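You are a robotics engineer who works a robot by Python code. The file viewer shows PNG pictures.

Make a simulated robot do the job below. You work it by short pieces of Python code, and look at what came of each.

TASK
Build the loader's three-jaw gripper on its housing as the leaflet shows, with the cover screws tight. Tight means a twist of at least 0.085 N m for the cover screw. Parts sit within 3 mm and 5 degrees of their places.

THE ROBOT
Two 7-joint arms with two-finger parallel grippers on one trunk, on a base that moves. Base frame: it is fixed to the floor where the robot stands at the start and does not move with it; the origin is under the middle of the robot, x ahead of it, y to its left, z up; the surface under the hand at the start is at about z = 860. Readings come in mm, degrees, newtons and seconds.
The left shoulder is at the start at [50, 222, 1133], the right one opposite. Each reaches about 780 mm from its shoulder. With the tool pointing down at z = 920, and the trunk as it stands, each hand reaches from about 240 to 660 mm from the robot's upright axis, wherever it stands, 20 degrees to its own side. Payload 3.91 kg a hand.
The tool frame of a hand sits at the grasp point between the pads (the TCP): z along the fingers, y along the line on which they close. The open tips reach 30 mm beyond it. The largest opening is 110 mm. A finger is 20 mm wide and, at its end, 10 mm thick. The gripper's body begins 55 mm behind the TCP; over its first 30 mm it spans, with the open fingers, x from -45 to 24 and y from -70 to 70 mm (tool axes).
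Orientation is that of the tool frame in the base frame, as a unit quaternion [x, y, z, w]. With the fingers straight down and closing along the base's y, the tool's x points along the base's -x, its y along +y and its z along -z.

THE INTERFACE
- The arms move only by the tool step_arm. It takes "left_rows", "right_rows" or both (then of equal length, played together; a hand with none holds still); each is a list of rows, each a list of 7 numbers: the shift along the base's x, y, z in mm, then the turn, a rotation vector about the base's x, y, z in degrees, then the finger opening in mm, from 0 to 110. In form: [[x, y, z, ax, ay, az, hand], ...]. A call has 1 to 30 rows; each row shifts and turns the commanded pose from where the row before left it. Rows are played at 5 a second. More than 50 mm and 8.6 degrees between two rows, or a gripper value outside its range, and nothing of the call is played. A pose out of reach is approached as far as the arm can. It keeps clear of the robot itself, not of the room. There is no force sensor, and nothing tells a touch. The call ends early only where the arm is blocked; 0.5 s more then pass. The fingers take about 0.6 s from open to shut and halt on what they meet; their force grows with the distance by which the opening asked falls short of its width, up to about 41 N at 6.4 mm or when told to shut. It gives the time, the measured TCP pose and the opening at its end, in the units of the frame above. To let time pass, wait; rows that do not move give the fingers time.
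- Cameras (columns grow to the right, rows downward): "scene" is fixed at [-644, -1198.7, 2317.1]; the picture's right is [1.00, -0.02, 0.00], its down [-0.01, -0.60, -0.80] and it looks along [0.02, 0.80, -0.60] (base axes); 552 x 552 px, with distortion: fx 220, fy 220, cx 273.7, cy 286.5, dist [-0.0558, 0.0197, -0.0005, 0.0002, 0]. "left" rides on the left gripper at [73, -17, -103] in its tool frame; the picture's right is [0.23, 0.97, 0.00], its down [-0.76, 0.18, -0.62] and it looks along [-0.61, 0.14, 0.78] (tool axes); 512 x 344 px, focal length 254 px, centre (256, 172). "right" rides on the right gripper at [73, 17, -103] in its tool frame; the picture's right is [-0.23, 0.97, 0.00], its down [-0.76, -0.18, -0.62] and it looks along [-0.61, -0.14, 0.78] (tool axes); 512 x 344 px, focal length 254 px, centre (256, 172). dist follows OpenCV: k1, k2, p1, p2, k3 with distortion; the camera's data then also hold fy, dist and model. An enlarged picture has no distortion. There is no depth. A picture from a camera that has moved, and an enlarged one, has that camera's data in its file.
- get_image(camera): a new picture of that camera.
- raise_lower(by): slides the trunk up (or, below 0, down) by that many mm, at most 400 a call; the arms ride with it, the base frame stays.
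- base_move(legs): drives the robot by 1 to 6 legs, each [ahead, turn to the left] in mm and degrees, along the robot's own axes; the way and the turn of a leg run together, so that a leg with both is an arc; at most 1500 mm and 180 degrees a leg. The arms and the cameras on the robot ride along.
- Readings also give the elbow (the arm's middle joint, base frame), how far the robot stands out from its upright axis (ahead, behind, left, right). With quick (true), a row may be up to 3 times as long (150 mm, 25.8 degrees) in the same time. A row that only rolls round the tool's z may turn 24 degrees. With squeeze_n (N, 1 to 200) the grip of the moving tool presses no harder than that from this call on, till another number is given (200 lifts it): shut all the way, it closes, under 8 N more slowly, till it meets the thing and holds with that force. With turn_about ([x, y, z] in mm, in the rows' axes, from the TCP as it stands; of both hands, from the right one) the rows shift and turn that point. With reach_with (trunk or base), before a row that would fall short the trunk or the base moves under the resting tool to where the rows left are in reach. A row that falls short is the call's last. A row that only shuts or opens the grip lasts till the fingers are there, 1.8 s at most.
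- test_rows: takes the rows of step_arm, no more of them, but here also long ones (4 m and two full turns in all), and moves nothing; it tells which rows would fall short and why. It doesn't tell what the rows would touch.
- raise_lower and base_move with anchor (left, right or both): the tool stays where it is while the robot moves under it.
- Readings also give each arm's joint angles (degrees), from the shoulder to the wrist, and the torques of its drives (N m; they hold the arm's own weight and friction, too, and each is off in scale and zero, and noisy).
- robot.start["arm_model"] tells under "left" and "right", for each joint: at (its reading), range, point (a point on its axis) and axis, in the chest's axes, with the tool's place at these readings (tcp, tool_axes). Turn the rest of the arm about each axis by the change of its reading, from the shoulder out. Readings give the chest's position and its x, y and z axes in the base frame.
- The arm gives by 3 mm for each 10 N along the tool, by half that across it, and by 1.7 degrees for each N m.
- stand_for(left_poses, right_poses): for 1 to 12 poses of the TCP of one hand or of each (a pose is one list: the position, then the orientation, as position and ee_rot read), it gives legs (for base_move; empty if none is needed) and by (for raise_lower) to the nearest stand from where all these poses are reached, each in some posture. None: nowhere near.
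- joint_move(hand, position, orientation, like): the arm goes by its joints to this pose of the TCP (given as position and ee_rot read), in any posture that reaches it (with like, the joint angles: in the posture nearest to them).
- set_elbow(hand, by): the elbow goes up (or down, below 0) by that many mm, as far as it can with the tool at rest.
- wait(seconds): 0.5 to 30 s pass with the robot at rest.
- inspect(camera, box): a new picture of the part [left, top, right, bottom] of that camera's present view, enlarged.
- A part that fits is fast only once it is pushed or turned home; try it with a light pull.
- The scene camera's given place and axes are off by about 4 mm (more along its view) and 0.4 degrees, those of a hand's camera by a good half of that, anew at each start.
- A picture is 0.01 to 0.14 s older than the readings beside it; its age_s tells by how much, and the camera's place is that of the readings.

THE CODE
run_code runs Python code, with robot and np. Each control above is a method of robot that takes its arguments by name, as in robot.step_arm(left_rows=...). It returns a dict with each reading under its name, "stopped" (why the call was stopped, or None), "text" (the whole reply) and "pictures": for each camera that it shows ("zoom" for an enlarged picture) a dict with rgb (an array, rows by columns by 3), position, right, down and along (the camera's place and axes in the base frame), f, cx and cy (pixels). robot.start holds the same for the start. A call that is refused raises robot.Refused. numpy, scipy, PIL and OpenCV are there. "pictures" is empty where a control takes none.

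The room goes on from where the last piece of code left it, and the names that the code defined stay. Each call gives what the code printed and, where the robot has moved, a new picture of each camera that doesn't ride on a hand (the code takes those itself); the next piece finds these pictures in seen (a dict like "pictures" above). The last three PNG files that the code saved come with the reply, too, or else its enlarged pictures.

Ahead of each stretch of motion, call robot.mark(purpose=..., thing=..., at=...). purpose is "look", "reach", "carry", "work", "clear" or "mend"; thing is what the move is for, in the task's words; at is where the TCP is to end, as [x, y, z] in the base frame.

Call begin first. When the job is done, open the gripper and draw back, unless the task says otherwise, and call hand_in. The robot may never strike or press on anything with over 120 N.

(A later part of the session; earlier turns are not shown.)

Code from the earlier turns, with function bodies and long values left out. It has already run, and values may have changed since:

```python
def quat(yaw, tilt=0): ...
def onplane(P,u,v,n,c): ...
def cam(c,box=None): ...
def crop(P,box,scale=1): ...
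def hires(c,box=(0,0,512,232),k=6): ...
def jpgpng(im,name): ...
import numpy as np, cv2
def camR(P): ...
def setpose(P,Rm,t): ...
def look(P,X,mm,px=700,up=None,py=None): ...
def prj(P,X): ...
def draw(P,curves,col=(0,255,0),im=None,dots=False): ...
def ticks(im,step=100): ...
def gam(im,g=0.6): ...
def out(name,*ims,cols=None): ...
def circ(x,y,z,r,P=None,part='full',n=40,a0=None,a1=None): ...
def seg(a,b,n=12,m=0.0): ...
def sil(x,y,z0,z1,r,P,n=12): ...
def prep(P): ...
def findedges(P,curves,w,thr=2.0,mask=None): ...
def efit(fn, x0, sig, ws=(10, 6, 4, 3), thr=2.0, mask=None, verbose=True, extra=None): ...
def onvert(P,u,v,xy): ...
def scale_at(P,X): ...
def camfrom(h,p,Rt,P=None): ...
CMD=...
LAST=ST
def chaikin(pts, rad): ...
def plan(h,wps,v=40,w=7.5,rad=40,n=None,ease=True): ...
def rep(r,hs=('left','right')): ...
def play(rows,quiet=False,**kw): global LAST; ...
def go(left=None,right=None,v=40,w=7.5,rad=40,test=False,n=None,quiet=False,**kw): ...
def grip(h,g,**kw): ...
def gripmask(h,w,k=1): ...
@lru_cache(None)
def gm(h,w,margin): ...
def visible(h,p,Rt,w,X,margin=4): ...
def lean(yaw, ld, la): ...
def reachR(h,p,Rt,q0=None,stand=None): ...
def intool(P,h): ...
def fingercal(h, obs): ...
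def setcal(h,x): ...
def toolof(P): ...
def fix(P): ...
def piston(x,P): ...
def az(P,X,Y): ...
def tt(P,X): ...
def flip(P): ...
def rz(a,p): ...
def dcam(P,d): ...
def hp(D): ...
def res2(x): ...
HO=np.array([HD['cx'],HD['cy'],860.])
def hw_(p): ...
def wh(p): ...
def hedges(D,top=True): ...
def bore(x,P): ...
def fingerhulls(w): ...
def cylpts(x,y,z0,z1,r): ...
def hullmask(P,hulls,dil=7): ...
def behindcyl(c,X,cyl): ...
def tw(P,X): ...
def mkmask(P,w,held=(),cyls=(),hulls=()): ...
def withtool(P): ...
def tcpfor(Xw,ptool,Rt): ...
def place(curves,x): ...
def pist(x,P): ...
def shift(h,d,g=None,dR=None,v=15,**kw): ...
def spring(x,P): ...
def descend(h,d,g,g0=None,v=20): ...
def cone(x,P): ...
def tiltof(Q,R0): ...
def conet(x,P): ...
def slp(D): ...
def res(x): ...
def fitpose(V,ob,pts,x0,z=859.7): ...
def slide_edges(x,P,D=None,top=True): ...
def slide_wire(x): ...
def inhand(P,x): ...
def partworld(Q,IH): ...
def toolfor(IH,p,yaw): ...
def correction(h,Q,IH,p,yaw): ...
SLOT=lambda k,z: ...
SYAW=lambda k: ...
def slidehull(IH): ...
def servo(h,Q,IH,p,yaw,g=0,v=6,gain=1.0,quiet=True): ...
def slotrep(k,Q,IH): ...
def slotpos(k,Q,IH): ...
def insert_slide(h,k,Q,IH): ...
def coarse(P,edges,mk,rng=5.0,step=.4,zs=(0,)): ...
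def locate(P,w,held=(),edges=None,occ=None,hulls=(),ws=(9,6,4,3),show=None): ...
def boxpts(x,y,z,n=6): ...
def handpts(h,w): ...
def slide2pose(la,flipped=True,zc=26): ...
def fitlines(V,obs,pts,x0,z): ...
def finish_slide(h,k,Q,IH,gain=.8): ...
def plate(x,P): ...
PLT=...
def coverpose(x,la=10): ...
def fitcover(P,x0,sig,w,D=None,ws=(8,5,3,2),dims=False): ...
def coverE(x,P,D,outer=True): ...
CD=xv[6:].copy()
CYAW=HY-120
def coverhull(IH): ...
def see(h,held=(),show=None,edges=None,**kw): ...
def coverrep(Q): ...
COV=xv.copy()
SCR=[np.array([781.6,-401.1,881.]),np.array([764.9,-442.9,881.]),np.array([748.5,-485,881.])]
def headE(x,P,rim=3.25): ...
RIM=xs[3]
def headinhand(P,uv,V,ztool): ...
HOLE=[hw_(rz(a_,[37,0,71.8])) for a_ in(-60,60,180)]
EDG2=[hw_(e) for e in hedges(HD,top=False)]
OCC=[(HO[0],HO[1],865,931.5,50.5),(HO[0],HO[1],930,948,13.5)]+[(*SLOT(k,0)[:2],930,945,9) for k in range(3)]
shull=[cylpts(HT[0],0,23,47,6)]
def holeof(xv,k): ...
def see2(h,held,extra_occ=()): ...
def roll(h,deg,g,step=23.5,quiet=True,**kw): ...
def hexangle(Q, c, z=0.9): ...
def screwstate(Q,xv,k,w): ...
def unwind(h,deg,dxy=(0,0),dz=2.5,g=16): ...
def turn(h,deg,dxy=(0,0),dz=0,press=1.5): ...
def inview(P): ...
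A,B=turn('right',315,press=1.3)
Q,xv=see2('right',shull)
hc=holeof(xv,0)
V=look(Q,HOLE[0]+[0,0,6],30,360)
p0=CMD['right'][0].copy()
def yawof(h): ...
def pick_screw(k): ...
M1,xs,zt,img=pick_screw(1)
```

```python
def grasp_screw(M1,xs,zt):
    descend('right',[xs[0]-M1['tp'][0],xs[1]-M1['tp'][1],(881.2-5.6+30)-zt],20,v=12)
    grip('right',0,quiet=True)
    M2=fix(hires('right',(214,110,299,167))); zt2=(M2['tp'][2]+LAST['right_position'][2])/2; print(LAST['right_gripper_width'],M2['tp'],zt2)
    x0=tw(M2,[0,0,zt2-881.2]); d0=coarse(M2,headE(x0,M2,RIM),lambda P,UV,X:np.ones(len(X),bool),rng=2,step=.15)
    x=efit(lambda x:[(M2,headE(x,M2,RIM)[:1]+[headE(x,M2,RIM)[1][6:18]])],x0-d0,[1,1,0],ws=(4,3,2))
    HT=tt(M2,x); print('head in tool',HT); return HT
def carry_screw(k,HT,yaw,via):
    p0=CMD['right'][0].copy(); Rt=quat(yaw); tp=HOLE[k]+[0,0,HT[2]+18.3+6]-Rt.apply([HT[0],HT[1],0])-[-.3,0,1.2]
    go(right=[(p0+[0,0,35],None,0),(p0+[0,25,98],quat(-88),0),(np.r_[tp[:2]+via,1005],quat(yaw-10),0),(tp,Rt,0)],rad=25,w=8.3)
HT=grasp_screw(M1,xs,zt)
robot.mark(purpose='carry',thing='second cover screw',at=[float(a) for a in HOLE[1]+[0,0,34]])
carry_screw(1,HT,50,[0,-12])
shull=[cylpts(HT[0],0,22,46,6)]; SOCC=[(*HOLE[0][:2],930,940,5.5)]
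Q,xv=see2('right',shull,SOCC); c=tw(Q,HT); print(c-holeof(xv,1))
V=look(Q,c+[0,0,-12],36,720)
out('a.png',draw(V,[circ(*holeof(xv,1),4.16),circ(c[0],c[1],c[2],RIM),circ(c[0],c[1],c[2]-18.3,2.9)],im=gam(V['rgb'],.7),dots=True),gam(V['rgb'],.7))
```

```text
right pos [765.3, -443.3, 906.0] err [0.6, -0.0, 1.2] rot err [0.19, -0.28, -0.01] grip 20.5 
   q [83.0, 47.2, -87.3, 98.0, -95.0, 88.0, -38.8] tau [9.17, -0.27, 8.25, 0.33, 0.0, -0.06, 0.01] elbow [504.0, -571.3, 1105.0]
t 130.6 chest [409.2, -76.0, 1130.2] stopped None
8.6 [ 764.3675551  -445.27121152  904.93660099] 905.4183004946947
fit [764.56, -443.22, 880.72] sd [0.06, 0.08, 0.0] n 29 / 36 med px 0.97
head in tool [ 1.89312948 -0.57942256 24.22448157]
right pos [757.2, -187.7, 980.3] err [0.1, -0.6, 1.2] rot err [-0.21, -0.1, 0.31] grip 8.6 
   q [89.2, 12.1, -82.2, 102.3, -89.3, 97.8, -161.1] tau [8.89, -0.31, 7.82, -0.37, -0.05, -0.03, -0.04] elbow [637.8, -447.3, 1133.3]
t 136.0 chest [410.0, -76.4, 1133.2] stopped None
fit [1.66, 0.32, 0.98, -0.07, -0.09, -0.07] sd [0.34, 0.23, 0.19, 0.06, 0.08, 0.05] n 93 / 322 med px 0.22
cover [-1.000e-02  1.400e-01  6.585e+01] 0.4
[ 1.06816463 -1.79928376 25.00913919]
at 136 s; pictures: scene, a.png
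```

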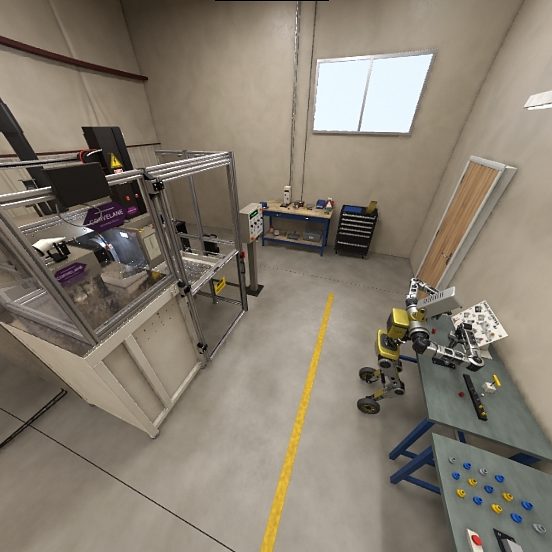

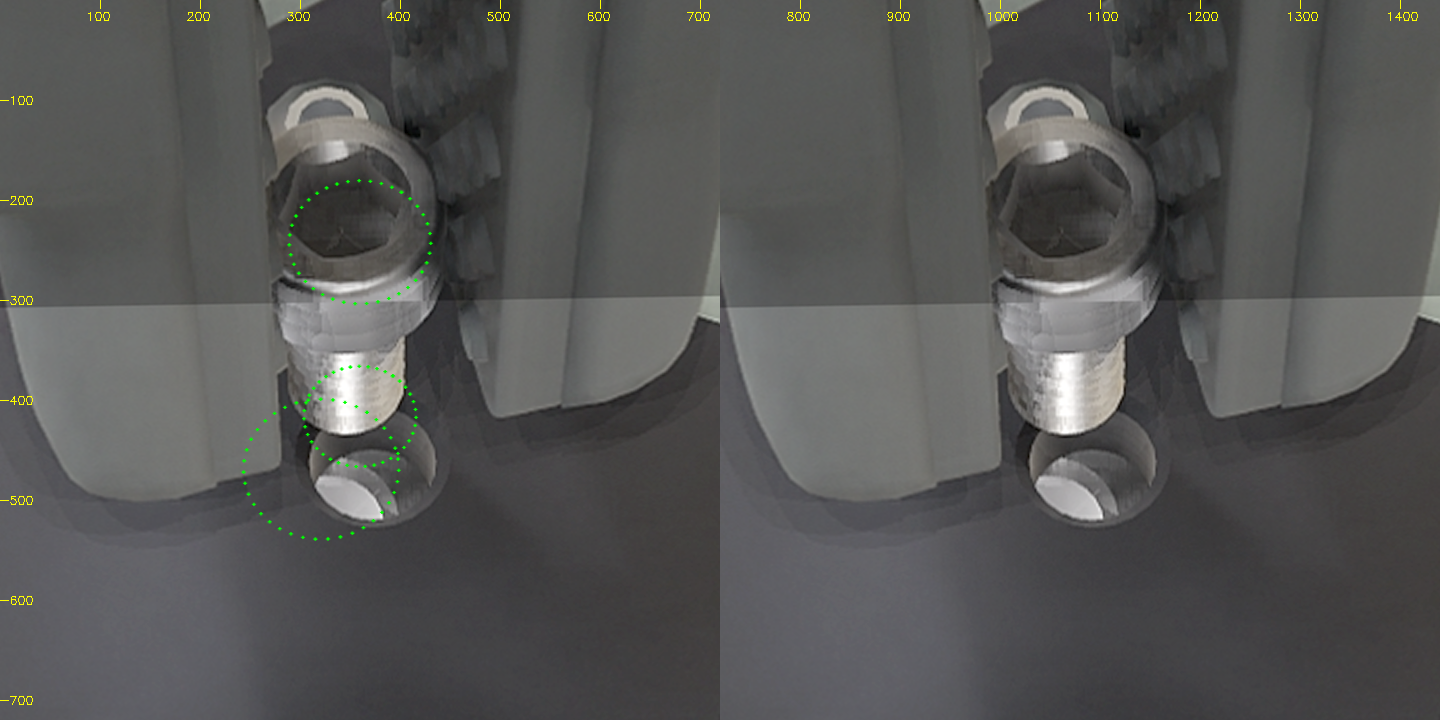

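```python
X=np.vstack(EDG2+plate(PLT,Q)); ok=mkmask(Q,9,shull,OCC+SOCC)(Q,prj(Q,X),X)
im=draw(Q,[X[ok]],im=gam(Q['rgb'],.7),dots=True); im=draw(Q,coverE(xv,Q,CD),im=im,col=(255,0,255),dots=True)
out('a.png',cv2.resize(im[::-1,::-1],None,fx=.7,fy=.7,interpolation=cv2.INTER_AREA))
```

```text
at 136 s; pictures: a.png
```

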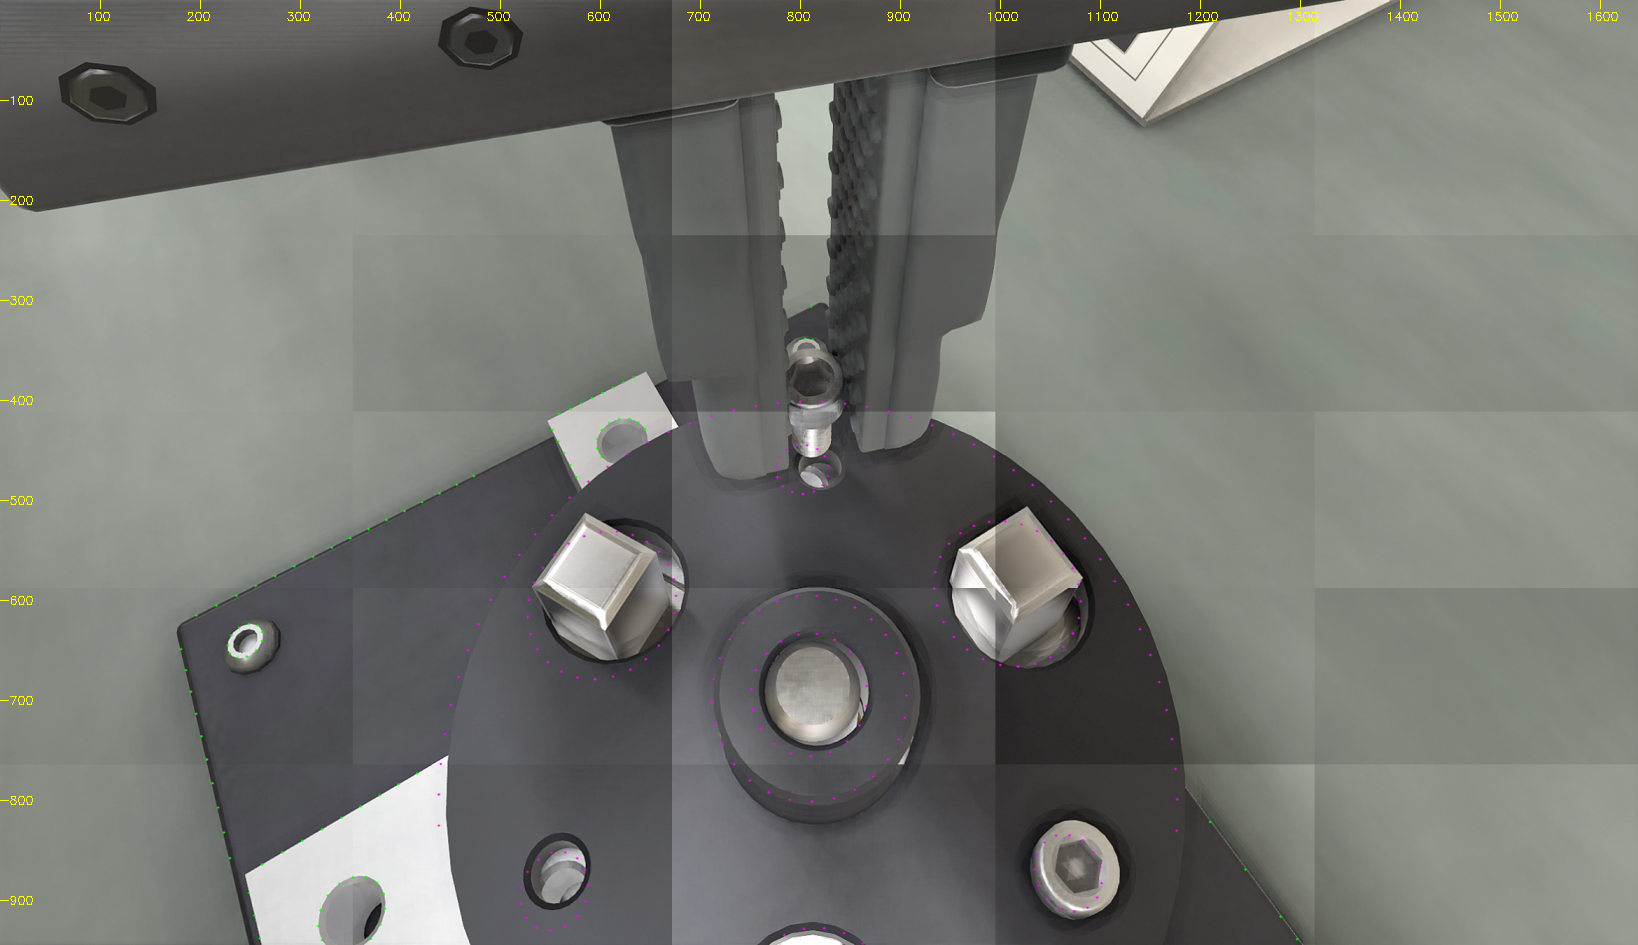

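```python
def fitcov(Q,held,occ=(),x0=None,w=None):
    w=w or LAST[Q['cam']+'_gripper_width']
    mk=mkmask(Q,w,held,[(HO[0],HO[1],930,945.5,12.5)]+OCC[2:]+list(occ)); best=None
    g=prep(Q)
    for dy in(-3,-2,-1,0,1):
        x=np.array(COV if x0 is None else x0,float); x[5]+=dy
        x[:3]-=coarse(Q,coverE(x,Q,CD),mk,rng=2.4,step=.4)
        x=efit(lambda x:[(Q,coverE(x,Q,CD))],x,[1,1,.5,.2,.2,1],ws=(5,3,2),thr=.6,mask=mk,verbose=False)
        E=coverE(x,Q,CD); uv,n,ok=findedges(Q,E,2,1.0,mk); sc=(ok&(abs(((prj(Q,np.vstack(E))-uv)*n).sum(1))<.7)).sum()
        if best is None or sc>best[0]: best=(sc,x)
    xv=best[1]; print('cover',wh(xv[:3]).round(2),'tilt',xv[3:5].round(2),'yaw',round(xv[5]-CYAW,2),'inliers',best[0],'holes off',[(holeof(xv,k)-HOLE[k])[:2].round(2).tolist() for k in range(3)]); return xv
xv=fitcov(Q,shull,SOCC)
HT=headinhand(Q,(342,201),V,24.2); c=tw(Q,HT); print(HT)
TIP=headinhand(Q,(347,385),V,42.5); print(TIP, tw(Q,TIP)-holeof(xv,1))
V2=look(Q,[HO[0],HO[1],935],125,900); im=draw(V2,coverE(xv,V2,CD),im=gam(V2['rgb'],.7),dots=True)
out('a.png',draw(V2,[circ(*(HOLE[k]-[0,0,6.8]),3.6) for k in range(3)],im=im,col=(255,0,255),dots=True),draw(V,[circ(*holeof(xv,1),4.16),circ(*c,RIM),circ(*tw(Q,TIP),2.9)],im=gam(V['rgb'],.7),dots=True))
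```

```text
cover [1.100e+00 5.000e-02 6.625e+01] tilt [-0.06  0.01] yaw -2.38 inliers 119 holes off [[-0.48, -0.55], [1.98, -1.58], [1.64, 1.06]]
[-0.42656882 -0.28559987 24.2       ]
[-4.22470752e-02 -2.47454193e-01  4.25000000e+01] [0.02527962 1.71420955 6.34450309]
at 136 s; pictures: a.png
```

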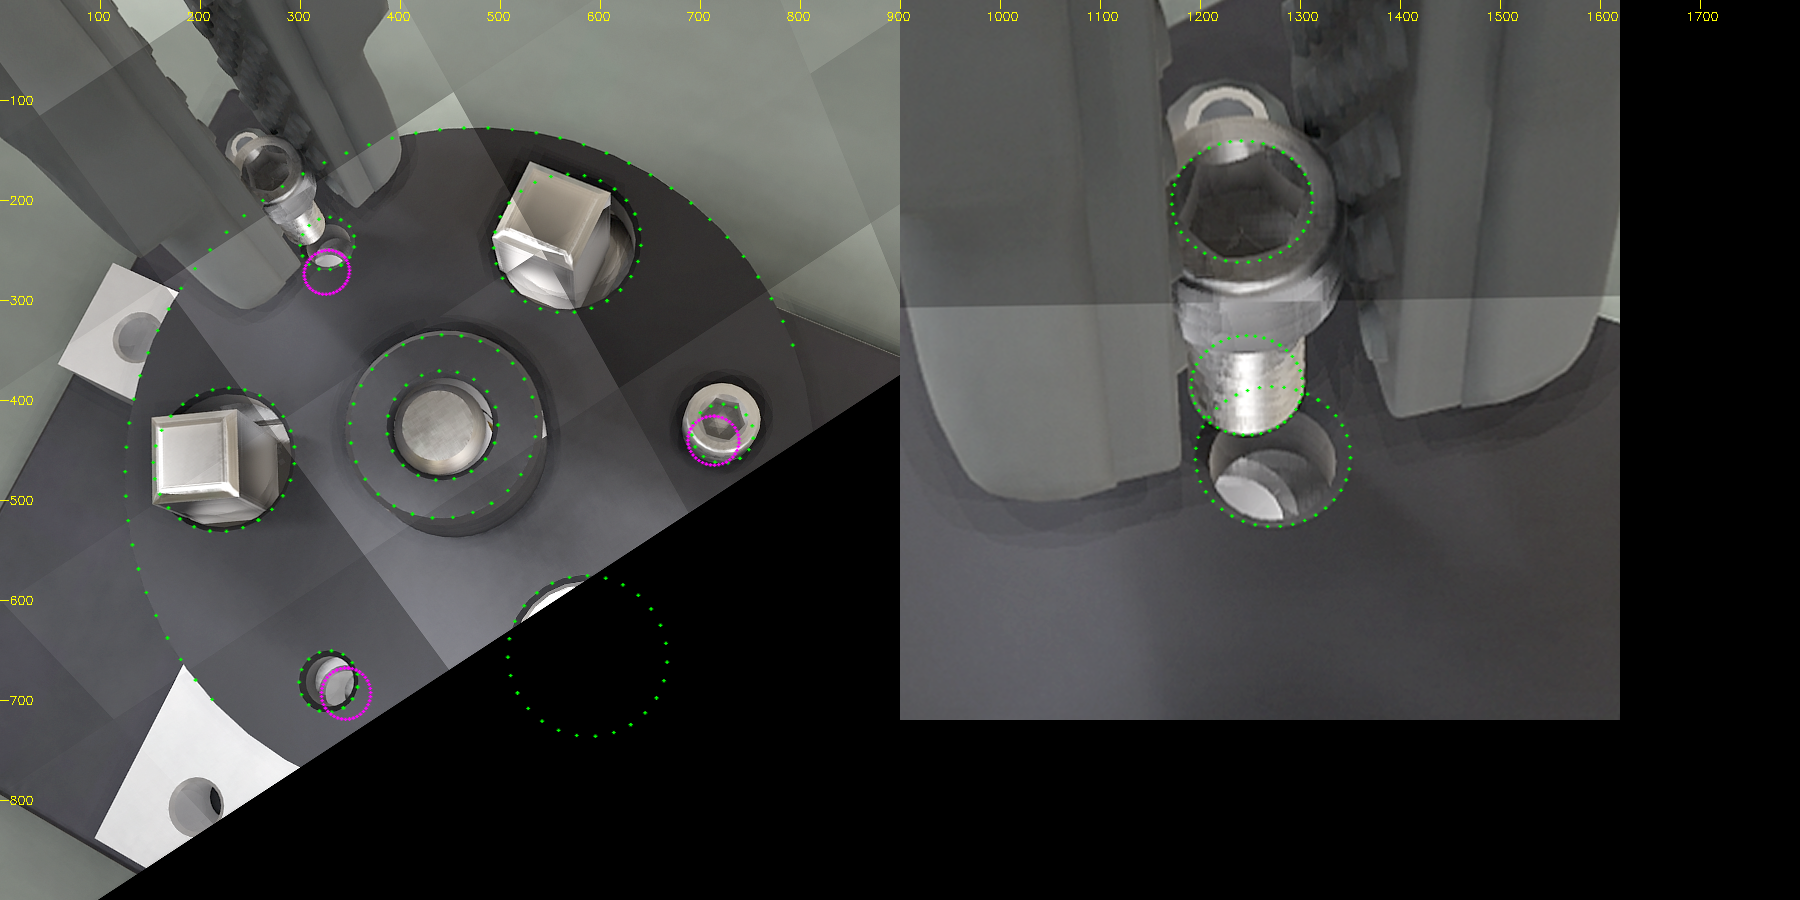

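```python
COV=xv.copy()
d=holeof(xv,1)+[0,0,1.5]-tw(Q,TIP); d[:2]*=.8; shift('right',d,g=0,v=5,quiet=True)
Q=see('right',shull,edges=EDG2,occ=OCC+SOCC); xv=fitcov(Q,shull,SOCC); e=holeof(xv,1)-tw(Q,TIP); print('hole - tip',e)
if np.linalg.norm(e[:2])<1.1:
    p0=CMD['right'][0].copy(); ee=np.r_[e[:2]*.6,0]
    go(right=[(p0+ee+[0,0,-.8],None,0),(p0+ee+[0,0,e[2]-4.6],None,0)],v=3,rad=.3)
    Q=see('right',shull,edges=EDG2,occ=OCC+SOCC); xv=fitcov(Q,shull,SOCC); e=holeof(xv,1)-tw(Q,TIP); print('hole - tip',e)
V=look(Q,HOLE[1]+[0,0,8],36,600); out('a.png',draw(V,[circ(*holeof(xv,1),4.16),circ(*tw(Q,HT),RIM)],im=gam(V['rgb'],.7),dots=True))
```

```text
fit [0.74, 0.59, 0.58, -0.08, -0.09, -0.08] sd [0.34, 0.22, 0.18, 0.06, 0.08, 0.05] n 92 / 322 med px 0.26
cover [1.120e+00 6.000e-02 6.626e+01] tilt [-0.06  0.03] yaw -2.38 inliers 117 holes off [[-0.46, -0.54], [1.99, -1.57], [1.66, 1.07]]
hole - tip [ 0.05857384 -0.89759754 -1.47579359]
right pos [757.0, -189.8, 968.0] err [-0.1, -0.7, -0.2] rot err [-0.21, -0.1, 0.05] grip 8.6 
   q [88.1, 12.4, -83.3, 102.6, -90.6, 96.7, -161.1] tau [9.27, 0.19, 7.88, 0.4, -0.07, -0.07, 0.0] elbow [637.7, -448.7, 1122.7]
t 138.0 chest [410.1, -76.5, 1133.2] stopped None
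fit [0.9, 1.22, 0.02, -0.14, -0.1, -0.07] sd [0.32, 0.21, 0.17, 0.06, 0.08, 0.05] n 91 / 322 med px 0.26
cover [1.130e+00 3.000e-02 6.627e+01] tilt [-0.05  0.03] yaw -2.37 inliers 119 holes off [[-0.45, -0.57], [1.99, -1.6], [1.66, 1.03]]
hole - tip [ 0.07629302 -0.99852543  5.84798995]
at 138 s; pictures: scene, a.png
```

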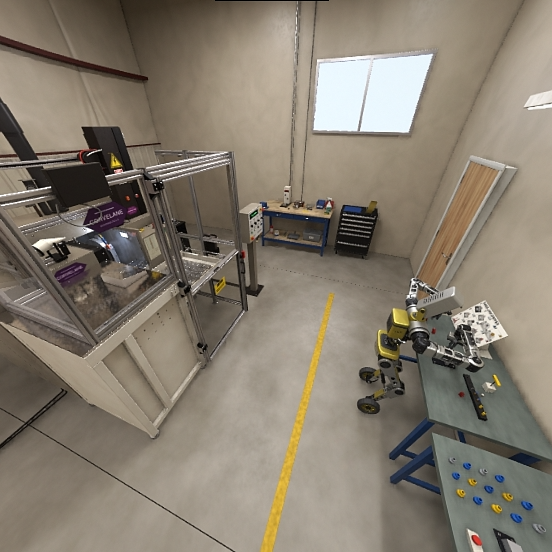

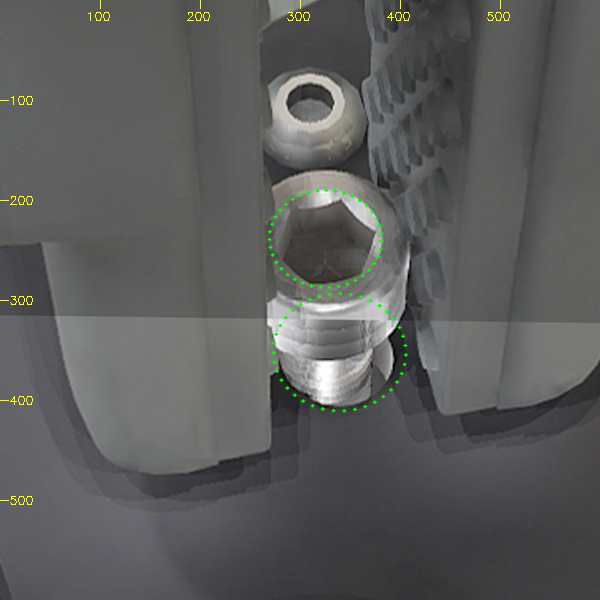

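```python
robot.mark(purpose='mend',thing='cover (draw its holes back over the threads)',at=[float(a) for a in HOLE[1]+[0,0,37]])
shift('right',[-2.4,1.2,0.3],g=0,v=1.2,quiet=False)
Q=see('right',shull,edges=EDG2,occ=OCC+SOCC); xv=fitcov(Q,shull,SOCC,x0=np.r_[HO[:2],926.2,0,0,CYAW+1]); print('tip - thread',tw(Q,TIP)-HOLE[1])
V=look(Q,HOLE[1]+[0,0,8],36,600); out('a.png',draw(V,[circ(*holeof(xv,1),4.16),circ(*tw(Q,HT),RIM)],im=gam(V['rgb'],.7),dots=True))
```

```text
right pos [756.0, -190.1, 968.7] err [1.3, -2.2, 0.2] rot err [-0.26, -0.25, 0.05] grip 8.6 
   q [88.1, 12.4, -83.2, 103.1, -90.6, 96.8, -160.6] tau [9.24, 0.1, 7.61, 0.64, 0.15, -0.05, 0.04] elbow [636.2, -446.0, 1123.1]
t 139.0 chest [410.1, -76.5, 1133.2] stopped None
fit [0.47, -0.04, -0.36, -0.1, -0.1, -0.0] sd [0.31, 0.21, 0.18, 0.06, 0.08, 0.05] n 91 / 322 med px 0.26
cover [-0.09  0.32 66.3 ] tilt [-0.06 -0.04] yaw -1.11 inliers 128 holes off [[-0.68, 0.24], [0.47, -0.22], [0.3, 1.01]]
tip - thread [-0.18203761  0.45894394 -4.91297454]
at 139 s; pictures: scene, a.png
```

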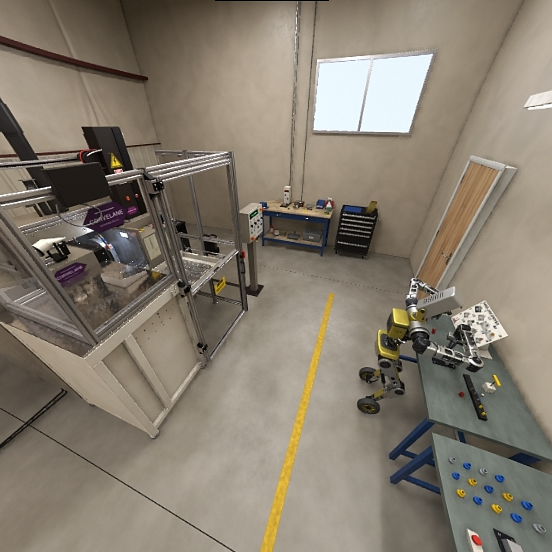

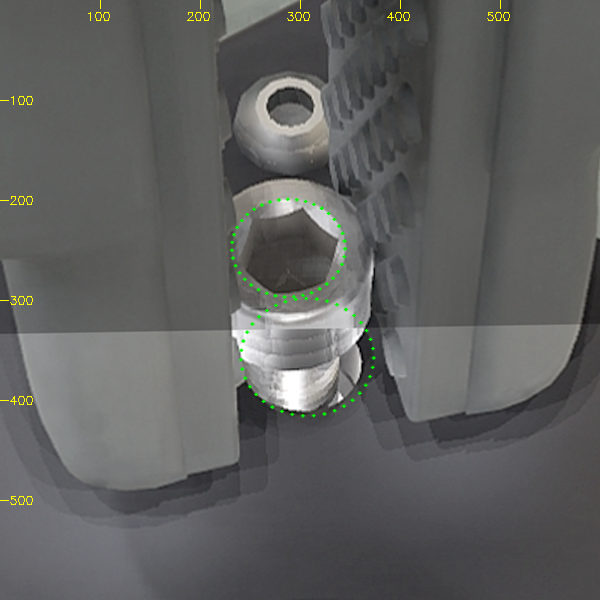

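```python
COV=xv.copy()
robot.mark(purpose='work',thing='second cover screw',at=[float(a) for a in HOLE[1]+[0,0,30.5]])
shift('right',[.1,-.3,-5.6],g=0,v=2.5,quiet=False)
Q=see('right',shull,edges=EDG2,occ=OCC+SOCC); hh=tw(Q,HT)-HOLE[1]; print('head top over cover',hh)
if hh[2]<10.2:
    A=cam('right',[214,110,299,167]); play({'right':[[0,0,-.8,0,0,0,0]]},quiet=True); roll('right',-320,0,quiet=False); B=cam('right',[214,110,299,167])
    Q=see('right',shull,edges=EDG2,occ=OCC+SOCC); hh=tw(Q,HT)-HOLE[1]; print('head top over cover',hh,'tcp',Q['tp']-HOLE[1])
    out('a.png',inview(A),inview(B))
```

```text
right pos [755.6, -189.3, 964.9] err [0.8, -1.1, 2.0] rot err [-0.11, -0.3, 0.05] grip 8.7 
   q [87.7, 12.6, -83.6, 103.3, -91.2, 96.3, -160.6] tau [7.77, -0.15, 6.7, 0.66, 0.7, 0.19, -0.01] elbow [632.3, -450.5, 1125.2]
t 140.1 chest [410.2, -76.5, 1133.2] stopped None
fit [-0.97, 0.16, 0.66, -0.13, -0.05, -0.05] sd [0.29, 0.2, 0.16, 0.05, 0.08, 0.04] n 92 / 322 med px 0.25
head top over cover [0.27226698 0.17102376 8.95998418]
right pos [755.4, -189.4, 963.4] err [0.6, -1.2, 1.3] rot err [-0.32, -0.16, -0.24] grip 8.7 
   q [86.0, 12.4, -82.2, 103.3, -92.4, 97.8, 159.7] tau [7.63, -0.65, 6.33, 0.7, 0.65, 0.33, -0.02] elbow [635.7, -447.9, 1116.4]
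t 143.8 chest [410.3, -76.4, 1133.7] stopped None
fit [1.29, -0.04, 1.39, -0.02, -0.07, 0.02] sd [0.36, 0.2, 0.13, 0.06, 0.09, 0.04] n 109 / 322 med px 0.23
head top over cover [0.21284259 0.27827905 7.86923141] tcp [-0.17642893 -0.05131862 32.06930086]
at 144 s; pictures: scene, a.png
```

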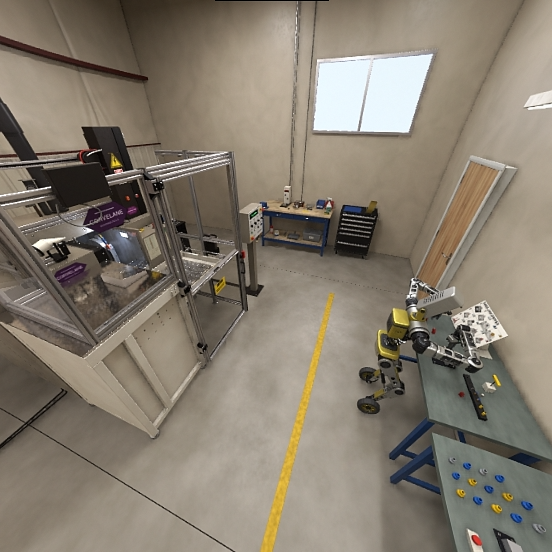

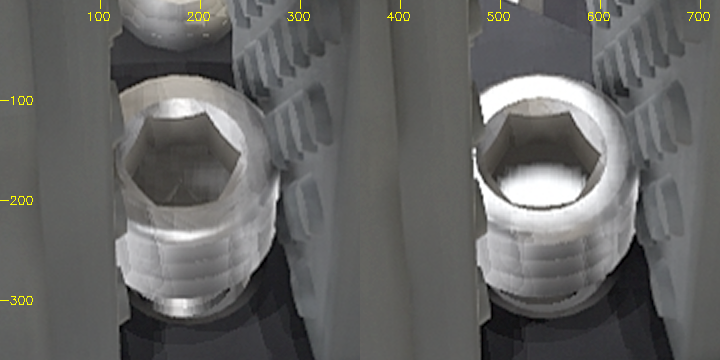

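```python
robot.mark(purpose='clear',thing='second cover screw',at=[755,-189,1010])
play({'right':[[0,0,1.5,0,0,0,0],[0,0,0,0,0,0,16],[0,0,0,0,0,0,16]]},quiet=True)
p0=CMD['right'][0].copy(); print(yawof('right'))
robot.mark(purpose='reach',thing='third cover screw',at=[748.5,-485,906])
go(right=[(p0+[0,0,45],quat(-265),16),([750,-340,1005],quat(-185),22),(SCR[2]+[-1.5,-.5,85],quat(-116),24),(SCR[2]+[-1.5,-.5,45],quat(-111.5),24)],rad=22,w=8.3)
M1,xs,zt,img=pick_screw(2); print(M1['tp'],zt); out('a.png',img)
```

```text
90.00000000000004
right pos [746.6, -484.2, 925.8] err [-0.4, 1.3, -0.2] rot err [0.19, 0.13, 0.06] grip 23.6 
   q [80.4, 53.0, -80.3, 98.1, -95.3, 92.8, -45.1] tau [9.44, 0.94, 8.47, 0.8, 0.14, 0.05, 0.07] elbow [478.0, -581.7, 1103.7]
t 149.6 chest [410.1, -76.5, 1133.1] stopped None
fit [746.73, -486.27, 880.69] sd [0.05, 0.05, 0.0] n 43 / 48 med px 0.50
[ 746.29875472 -486.13923967  924.77151398] 925.2857569916271
at 150 s; pictures: scene, a.png
```

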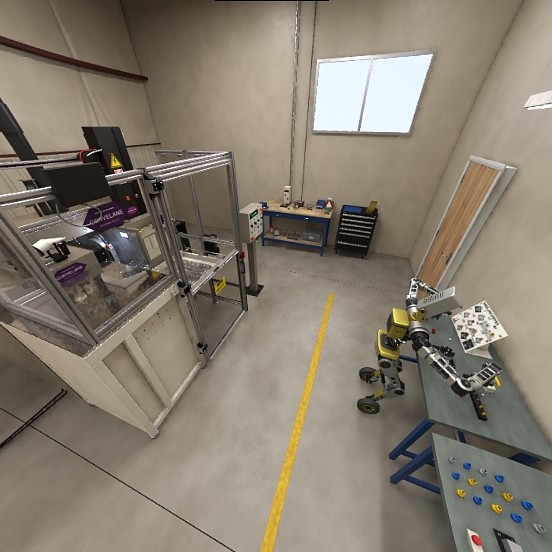

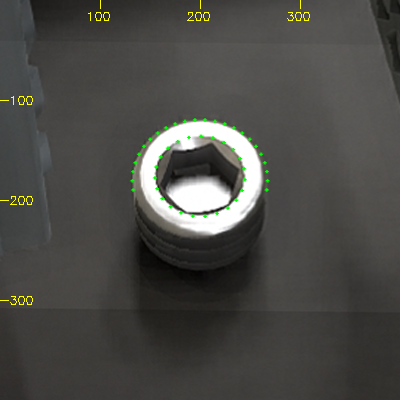

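```python
descend('right',[xs[0]-M1['tp'][0],xs[1]-M1['tp'][1],(881.2-5.2+30)-zt],20,v=12)
grip('right',0)
HT=np.array([0,-.2,24.2])
robot.mark(purpose='carry',thing='third cover screw',at=[float(a) for a in HOLE[2]+[0,0,34]])
carry_screw(2,HT,60,[5,-12])
shull=[cylpts(0,0,22,46,6.5)]; SOCC=[(*HOLE[k][:2],930,941,5.5) for k in(0,1)]
Q=see('right',shull,edges=EDG2,occ=OCC+SOCC); xv=fitcov(Q,shull,SOCC,x0=np.r_[HO[:2],926.2,0,0,CYAW+1]); c=tw(Q,HT); print(c-holeof(xv,2))
V=look(Q,c+[0,0,-12],36,720)
out('a.png',draw(V,[circ(*holeof(xv,2),4.16),circ(c[0],c[1],c[2],RIM),circ(c[0],c[1],c[2]-18.3,2.9)],im=gam(V['rgb'],.7),dots=True),gam(V['rgb'],.7))
```

```text
right pos [746.1, -485.7, 907.4] err [-1.3, -0.1, 0.7] rot err [0.19, 0.13, 0.06] grip 19.9 
   q [78.4, 53.1, -81.1, 97.9, -96.8, 90.6, -45.3] tau [9.03, 0.98, 7.87, 0.89, -0.06, -0.03, 0.06] elbow [472.7, -580.9, 1098.9]
t 150.5 chest [410.0, -76.5, 1133.1] stopped None
right pos [746.6, -485.8, 907.5] err [-0.8, -0.2, 0.8] rot err [0.19, 0.13, 0.06] grip 8.6 
   q [78.4, 53.0, -81.1, 97.7, -96.8, 90.6, -45.4] tau [8.89, 0.69, 7.82, 0.99, 0.02, -0.03, 0.0] elbow [472.7, -580.9, 1098.9]
t 151.1 chest [410.1, -76.5, 1133.1] stopped None
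right pos [694.4, -198.9, 978.4] err [1.7, -0.6, -0.7] rot err [0.06, -0.1, 0.1] grip 8.6 
   q [87.5, 18.3, -80.9, 118.2, -88.1, 98.4, -161.3] tau [8.78, -0.58, 7.31, 0.1, 0.2, 0.14, 0.0] elbow [619.0, -473.6, 1126.5]
t 156.2 chest [409.5, -76.9, 1135.0] stopped None
fit [1.19, 0.45, 0.94, 0.04, -0.02, -0.07] sd [0.24, 0.16, 0.12, 0.04, 0.07, 0.02] n 173 / 322 med px 0.22
cover [-0.09  0.12 65.93] tilt [-0.03  0.02] yaw -0.82 inliers 64 holes off [[-0.56, 0.07], [0.29, -0.27], [0.16, 0.64]]
[ 2.12000693 -1.50819102 23.30910418]
at 156 s; pictures: scene, a.png
```

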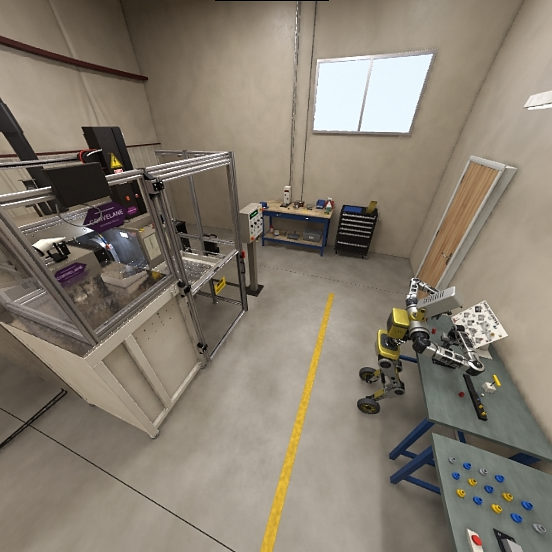

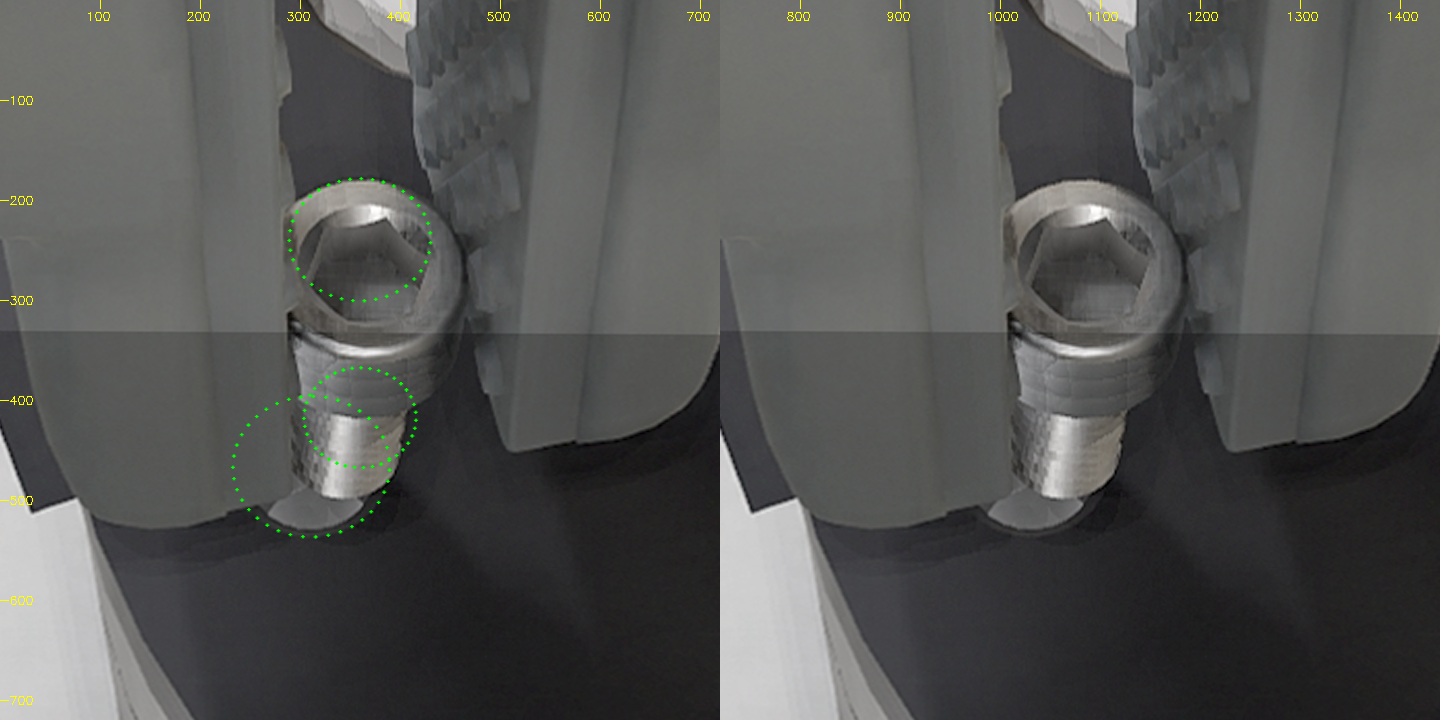

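```python
COV=xv.copy()
HT=headinhand(Q,(367,266),V,25.7); TIP=headinhand(Q,(346,446),V,44.0); print(HT,TIP)
aim=(holeof(xv,2)+HOLE[2])/2
d=aim+[0,0,1.8]-tw(Q,TIP); print(d); d[:2]*=.8; shift('right',d,g=0,v=4,quiet=True)
Q=see('right',shull,edges=EDG2,occ=OCC+SOCC); e=aim-tw(Q,TIP); print('aim - tip',e)
if np.linalg.norm(e[:2])<1.2:
    p0=CMD['right'][0].copy(); ee=np.r_[e[:2]*.7,0]; lean_=tw(Q,TIP)-tw(Q,HT); lean_[2]=0
    go(right=[(p0+ee+[0,0,-.8],None,0),(p0+ee+lean_*.4+[0,0,e[2]-10.3],None,0)],v=3,rad=.3)
    Q=see('right',shull,edges=EDG2,occ=OCC+SOCC); print('head over cover',tw(Q,HT)-HOLE[2],'tcp',Q['tp']-HOLE[2])
V=look(Q,HOLE[2]+[0,0,8],36,600); out('a.png',draw(V,[circ(*holeof(xv,2),4.16),circ(*tw(Q,HT),RIM)],im=gam(V['rgb'],.7),dots=True))
```

```text
[ 0.6485348  -0.39031742 25.7       ] [ 0.75126038  0.72149805 44.        ]
[-1.04912871  1.3609769  -1.67852387]
fit [-0.29, -0.07, -0.09, -0.03, -0.02, 0.0] sd [0.24, 0.17, 0.12, 0.04, 0.07, 0.02] n 171 / 322 med px 0.24
aim - tip [-0.17210874  0.30210761 -2.49656999]
right pos [691.8, -197.0, 965.6] err [0.4, -0.2, 1.0] rot err [0.06, -0.1, 0.0] grip 8.6 
   q [86.2, 18.3, -82.3, 118.8, -90.2, 97.3, -160.8] tau [7.8, -0.02, 5.57, -0.23, 0.16, 0.29, -0.03] elbow [622.6, -474.2, 1118.3]
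t 158.1 chest [409.3, -76.8, 1135.1] stopped None
fit [0.55, -0.57, 0.2, 0.05, -0.03, -0.09] sd [0.21, 0.15, 0.12, 0.04, 0.06, 0.02] n 169 / 322 med px 0.22
head over cover [0.43445581 0.02662533 8.97663694] tcp [ 0.33282921  0.74050247 34.67766798]
at 158 s; pictures: scene, a.png
```

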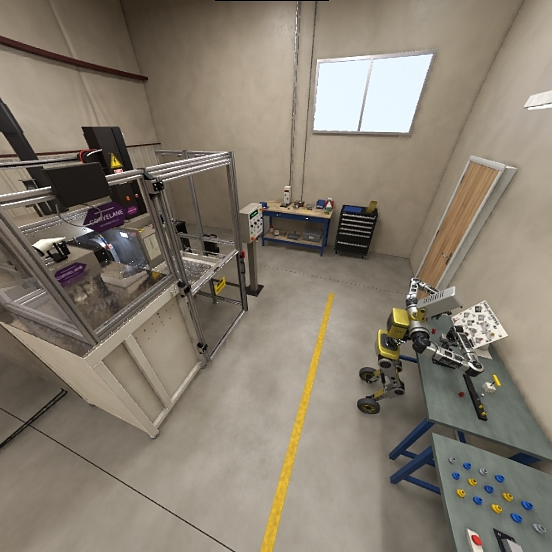

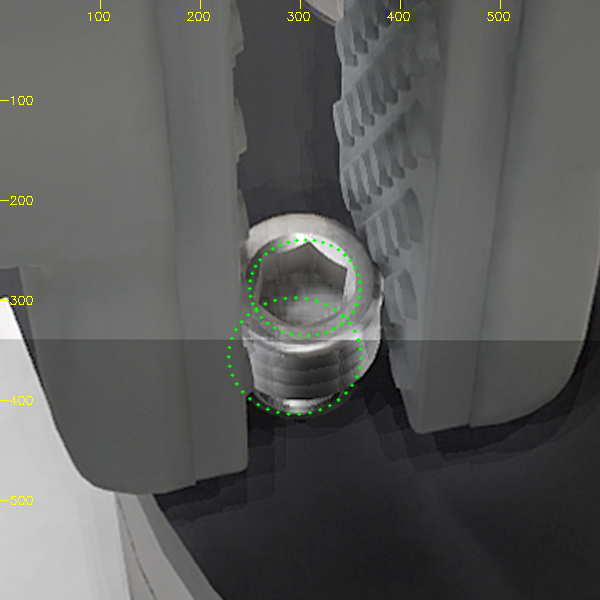

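```python
robot.mark(purpose='work',thing='third cover screw',at=[float(a) for a in HOLE[2]+[0,0,31]])
def headz(Q,k,z0):
    hc=HOLE[k]; mk=mkmask(Q,LAST['right_gripper_width']+.8); best=None
    for dz in(-1,0,1):
        x=efit(lambda x:[(Q,headE(x,Q,RIM))],hc+[0,0,z0+dz],[.12,.12,2],ws=(4,3,2),mask=mk,verbose=False)
        E=headE(x,Q,RIM); uv,n,ok=findedges(Q,E,2,1.0,mk); sc=(ok&(abs(((prj(Q,np.vstack(E))-uv)*n).sum(1))<.7)).sum()
        if best is None or sc>best[0]: best=(sc,x)
    print('head',(best[1]-hc).round(2),'n',best[0],'tcp',(Q['tp']-hc).round(2)); return best[1][2]-hc[2]
A=cam('right',[214,110,299,167]); roll('right',-322,0,quiet=False); B=cam('right',[214,110,299,167])
SOCC=[(*HOLE[k][:2],930,941,5.5) for k in(0,1,2)]
Q=see('right',shull,edges=EDG2,occ=OCC+SOCC); hz=headz(Q,2,8.4)
out('a.png',inview(A),inview(B))
```

```text
right pos [691.2, -197.5, 964.7] err [-0.2, -0.7, 0.1] rot err [-0.1, 0.24, -0.13] grip 8.5 
   q [88.9, 18.4, -84.2, 118.5, -88.0, 95.5, 161.2] tau [9.05, -0.34, 7.5, -0.63, -0.58, -0.03, 0.01] elbow [619.6, -474.2, 1127.1]
t 161.4 chest [410.3, -76.4, 1130.7] stopped None
fit [0.74, -0.47, 0.25, 0.06, -0.05, 0.07] sd [0.32, 0.31, 0.22, 0.09, 0.08, 0.05] n 71 / 322 med px 0.16
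head [-0.01 -0.    7.16] n 8 tcp [-0.06  0.44 33.84]
at 161 s; pictures: scene, a.png
```

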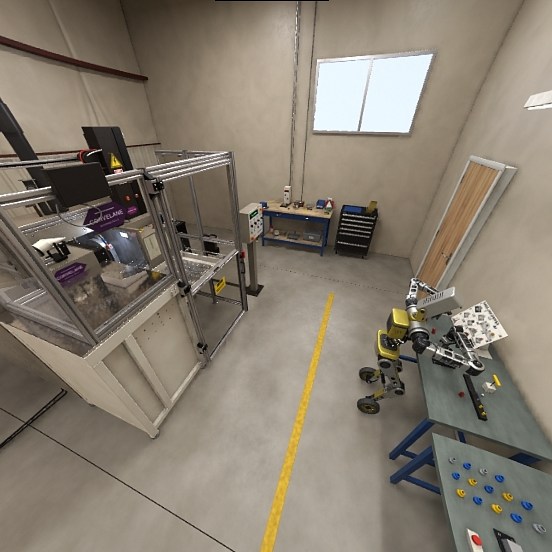

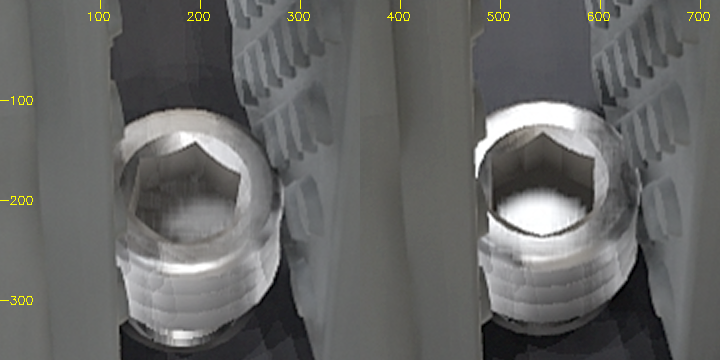

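```python
def stroke(k,z0,deg=322,un=True,dz=0.3):
    if un: unwind('right',deg,dz=dz)
    Q=see('right',[],edges=EDG2,occ=OCC+SOCC); hz=headz(Q,k,z0)
    t=Q['tp']-HOLE[k]; want=max(hz-5.4,2.0)+30
    dxy=-t[:2]*.6 if np.linalg.norm(t[:2])>.6 else np.zeros(2); dzz=want-t[2] if abs(want-t[2])>.45 else 0
    A,B=turn('right',deg,dxy,dzz,press=1.0)
    return hz,A,B
ims=[]
hz,A,B=stroke(2,8.4,dz=0); ims+=[inview(A),inview(B)]
hz,A,B=stroke(2,hz-.9); ims+=[inview(A),inview(B)]
out('a.png',*ims)
```

```text
fit [1.7, -0.07, -0.12, -0.03, -0.02, -0.13] sd [0.2, 0.16, 0.11, 0.04, 0.06, 0.02] n 172 / 322 med px 0.29
head [ 0.05 -0.01  9.27] n 38 tcp [-0.49  0.41 33.21]
grip 8.7 q7 161.0 tau [9.02, -0.38, 7.63, -0.72, -0.43, 0.04, 0.03]
fit [1.34, 0.33, 0.34, 0.03, -0.07, -0.08] sd [0.21, 0.15, 0.11, 0.04, 0.06, 0.02] n 173 / 322 med px 0.23
head [0.04 0.   8.48] n 36 tcp [ 0.33 -1.05 33.62]
grip 8.2 q7 161.1 tau [8.86, -0.41, 7.91, -0.77, -0.45, 0.0, 0.03]
at 180 s; pictures: scene, a.png
```

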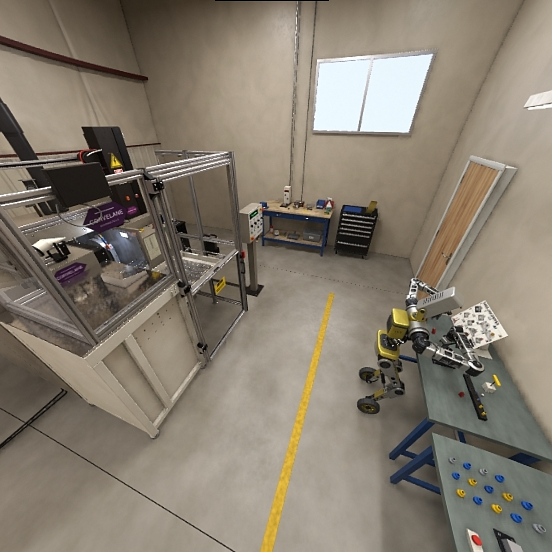

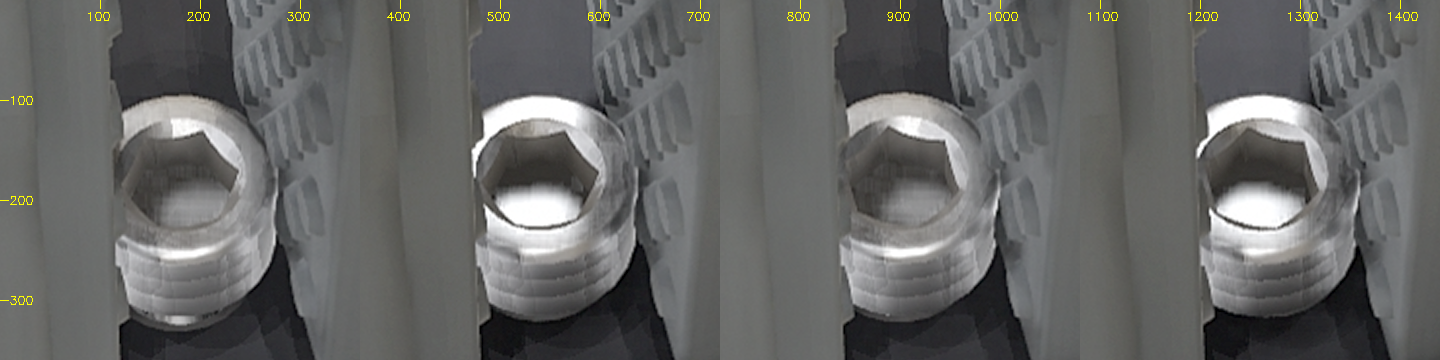

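```python
hz,A,B=stroke(2,hz-.9); out('a.png',inview(A),inview(B))
```

```text
fit [0.32, 0.27, 0.34, 0.03, -0.07, -0.07] sd [0.2, 0.16, 0.11, 0.04, 0.06, 0.02] n 169 / 322 med px 0.27
head [ 0.06 -0.01  7.53] n 38 tcp [-0.11  0.22 32.13]
grip 8.4 q7 161.2 tau [7.64, -0.86, 6.82, -0.65, -0.09, -0.52, 0.13]
at 188 s; pictures: scene, a.png
```

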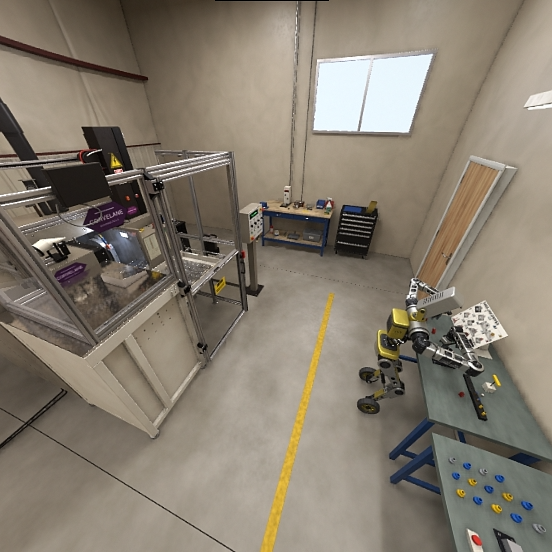

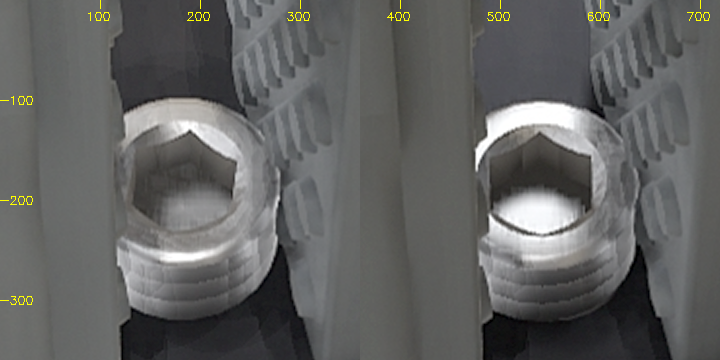

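```python
unwind('right',322,dz=.8)
Q=see('right',[],edges=EDG2,occ=OCC+SOCC); hz=headz(Q,2,6.6); xv=fitcov(Q,[],SOCC)
t=Q['tp']-HOLE[2]; dxy=-t[:2]*.6 if np.linalg.norm(t[:2])>.6 else np.zeros(2); dzz=31.9-t[2] if abs(31.9-t[2])>.45 else 0
if np.linalg.norm([*dxy,dzz])>0: play({'right':[[dxy[0],dxy[1],dzz,0,0,0,16]]},quiet=True)
grip('right',0,quiet=True); ims=[inview(cam('right',[214,110,299,167]))]; print(LAST['right_joint torques'])
for i in range(2):
    r=roll('right',-45,0); print(r['right_gripper_width'],r['right_joint angles'][6],r['right_joint torques']); ims.append(inview(cam('right',[214,110,299,167])))
out('a.png',*ims)
```

```text
fit [0.72, -0.02, 0.81, -0.02, -0.02, -0.04] sd [0.21, 0.15, 0.11, 0.04, 0.06, 0.02] n 170 / 322 med px 0.23
head [ 0.05 -0.    6.62] n 43 tcp [ 0.41  0.49 32.04]
cover [ 6.200e-01 -1.000e-02  6.601e+01] tilt [-0.  0.] yaw 0.03 inliers 64 holes off [[0.59, -0.24], [0.56, -0.22], [0.57, -0.26]]
[8.16, -0.66, 7.11, 0.47, 0.49, -0.03, -0.07]
8.7 -116.1 [7.92, -0.7, 6.83, 1.0, 0.65, 0.04, 0.07]
8.7 -70.8 [8.12, -0.59, 7.41, 1.33, 0.71, 0.04, 0.07]
at 195 s; pictures: scene, a.png
```

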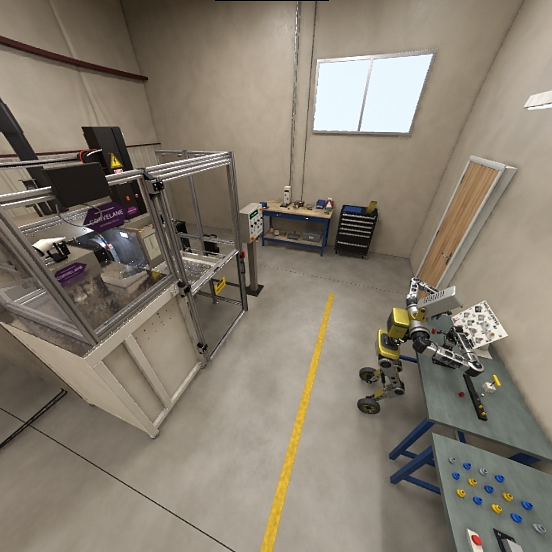

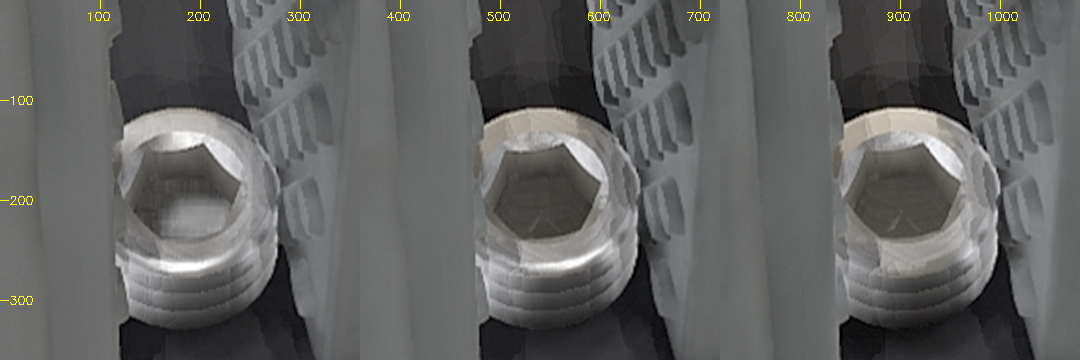

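```python
ims=[]
for i in range(4):
    r=roll('right',-57,0); print(r['right_gripper_width'],r['right_joint angles'][6],r['right_joint torques']); ims.append(inview(cam('right',[214,110,299,167])))
    if r['right_joint torques'][6]>.2: break
out('a.png',*ims)
```

```text
8.7 -14.0 [7.89, -0.71, 7.58, 0.98, 0.16, -0.62, 0.0]
8.8 43.0 [8.08, -0.03, 7.27, 0.85, 0.21, -0.07, 0.07]
8.5 100.1 [8.2, -0.83, 8.14, 0.24, 0.11, -0.69, 0.07]
8.5 157.5 [8.05, 0.52, 7.87, 0.36, 0.01, -0.21, 0.15]
at 200 s; pictures: scene, a.png
```

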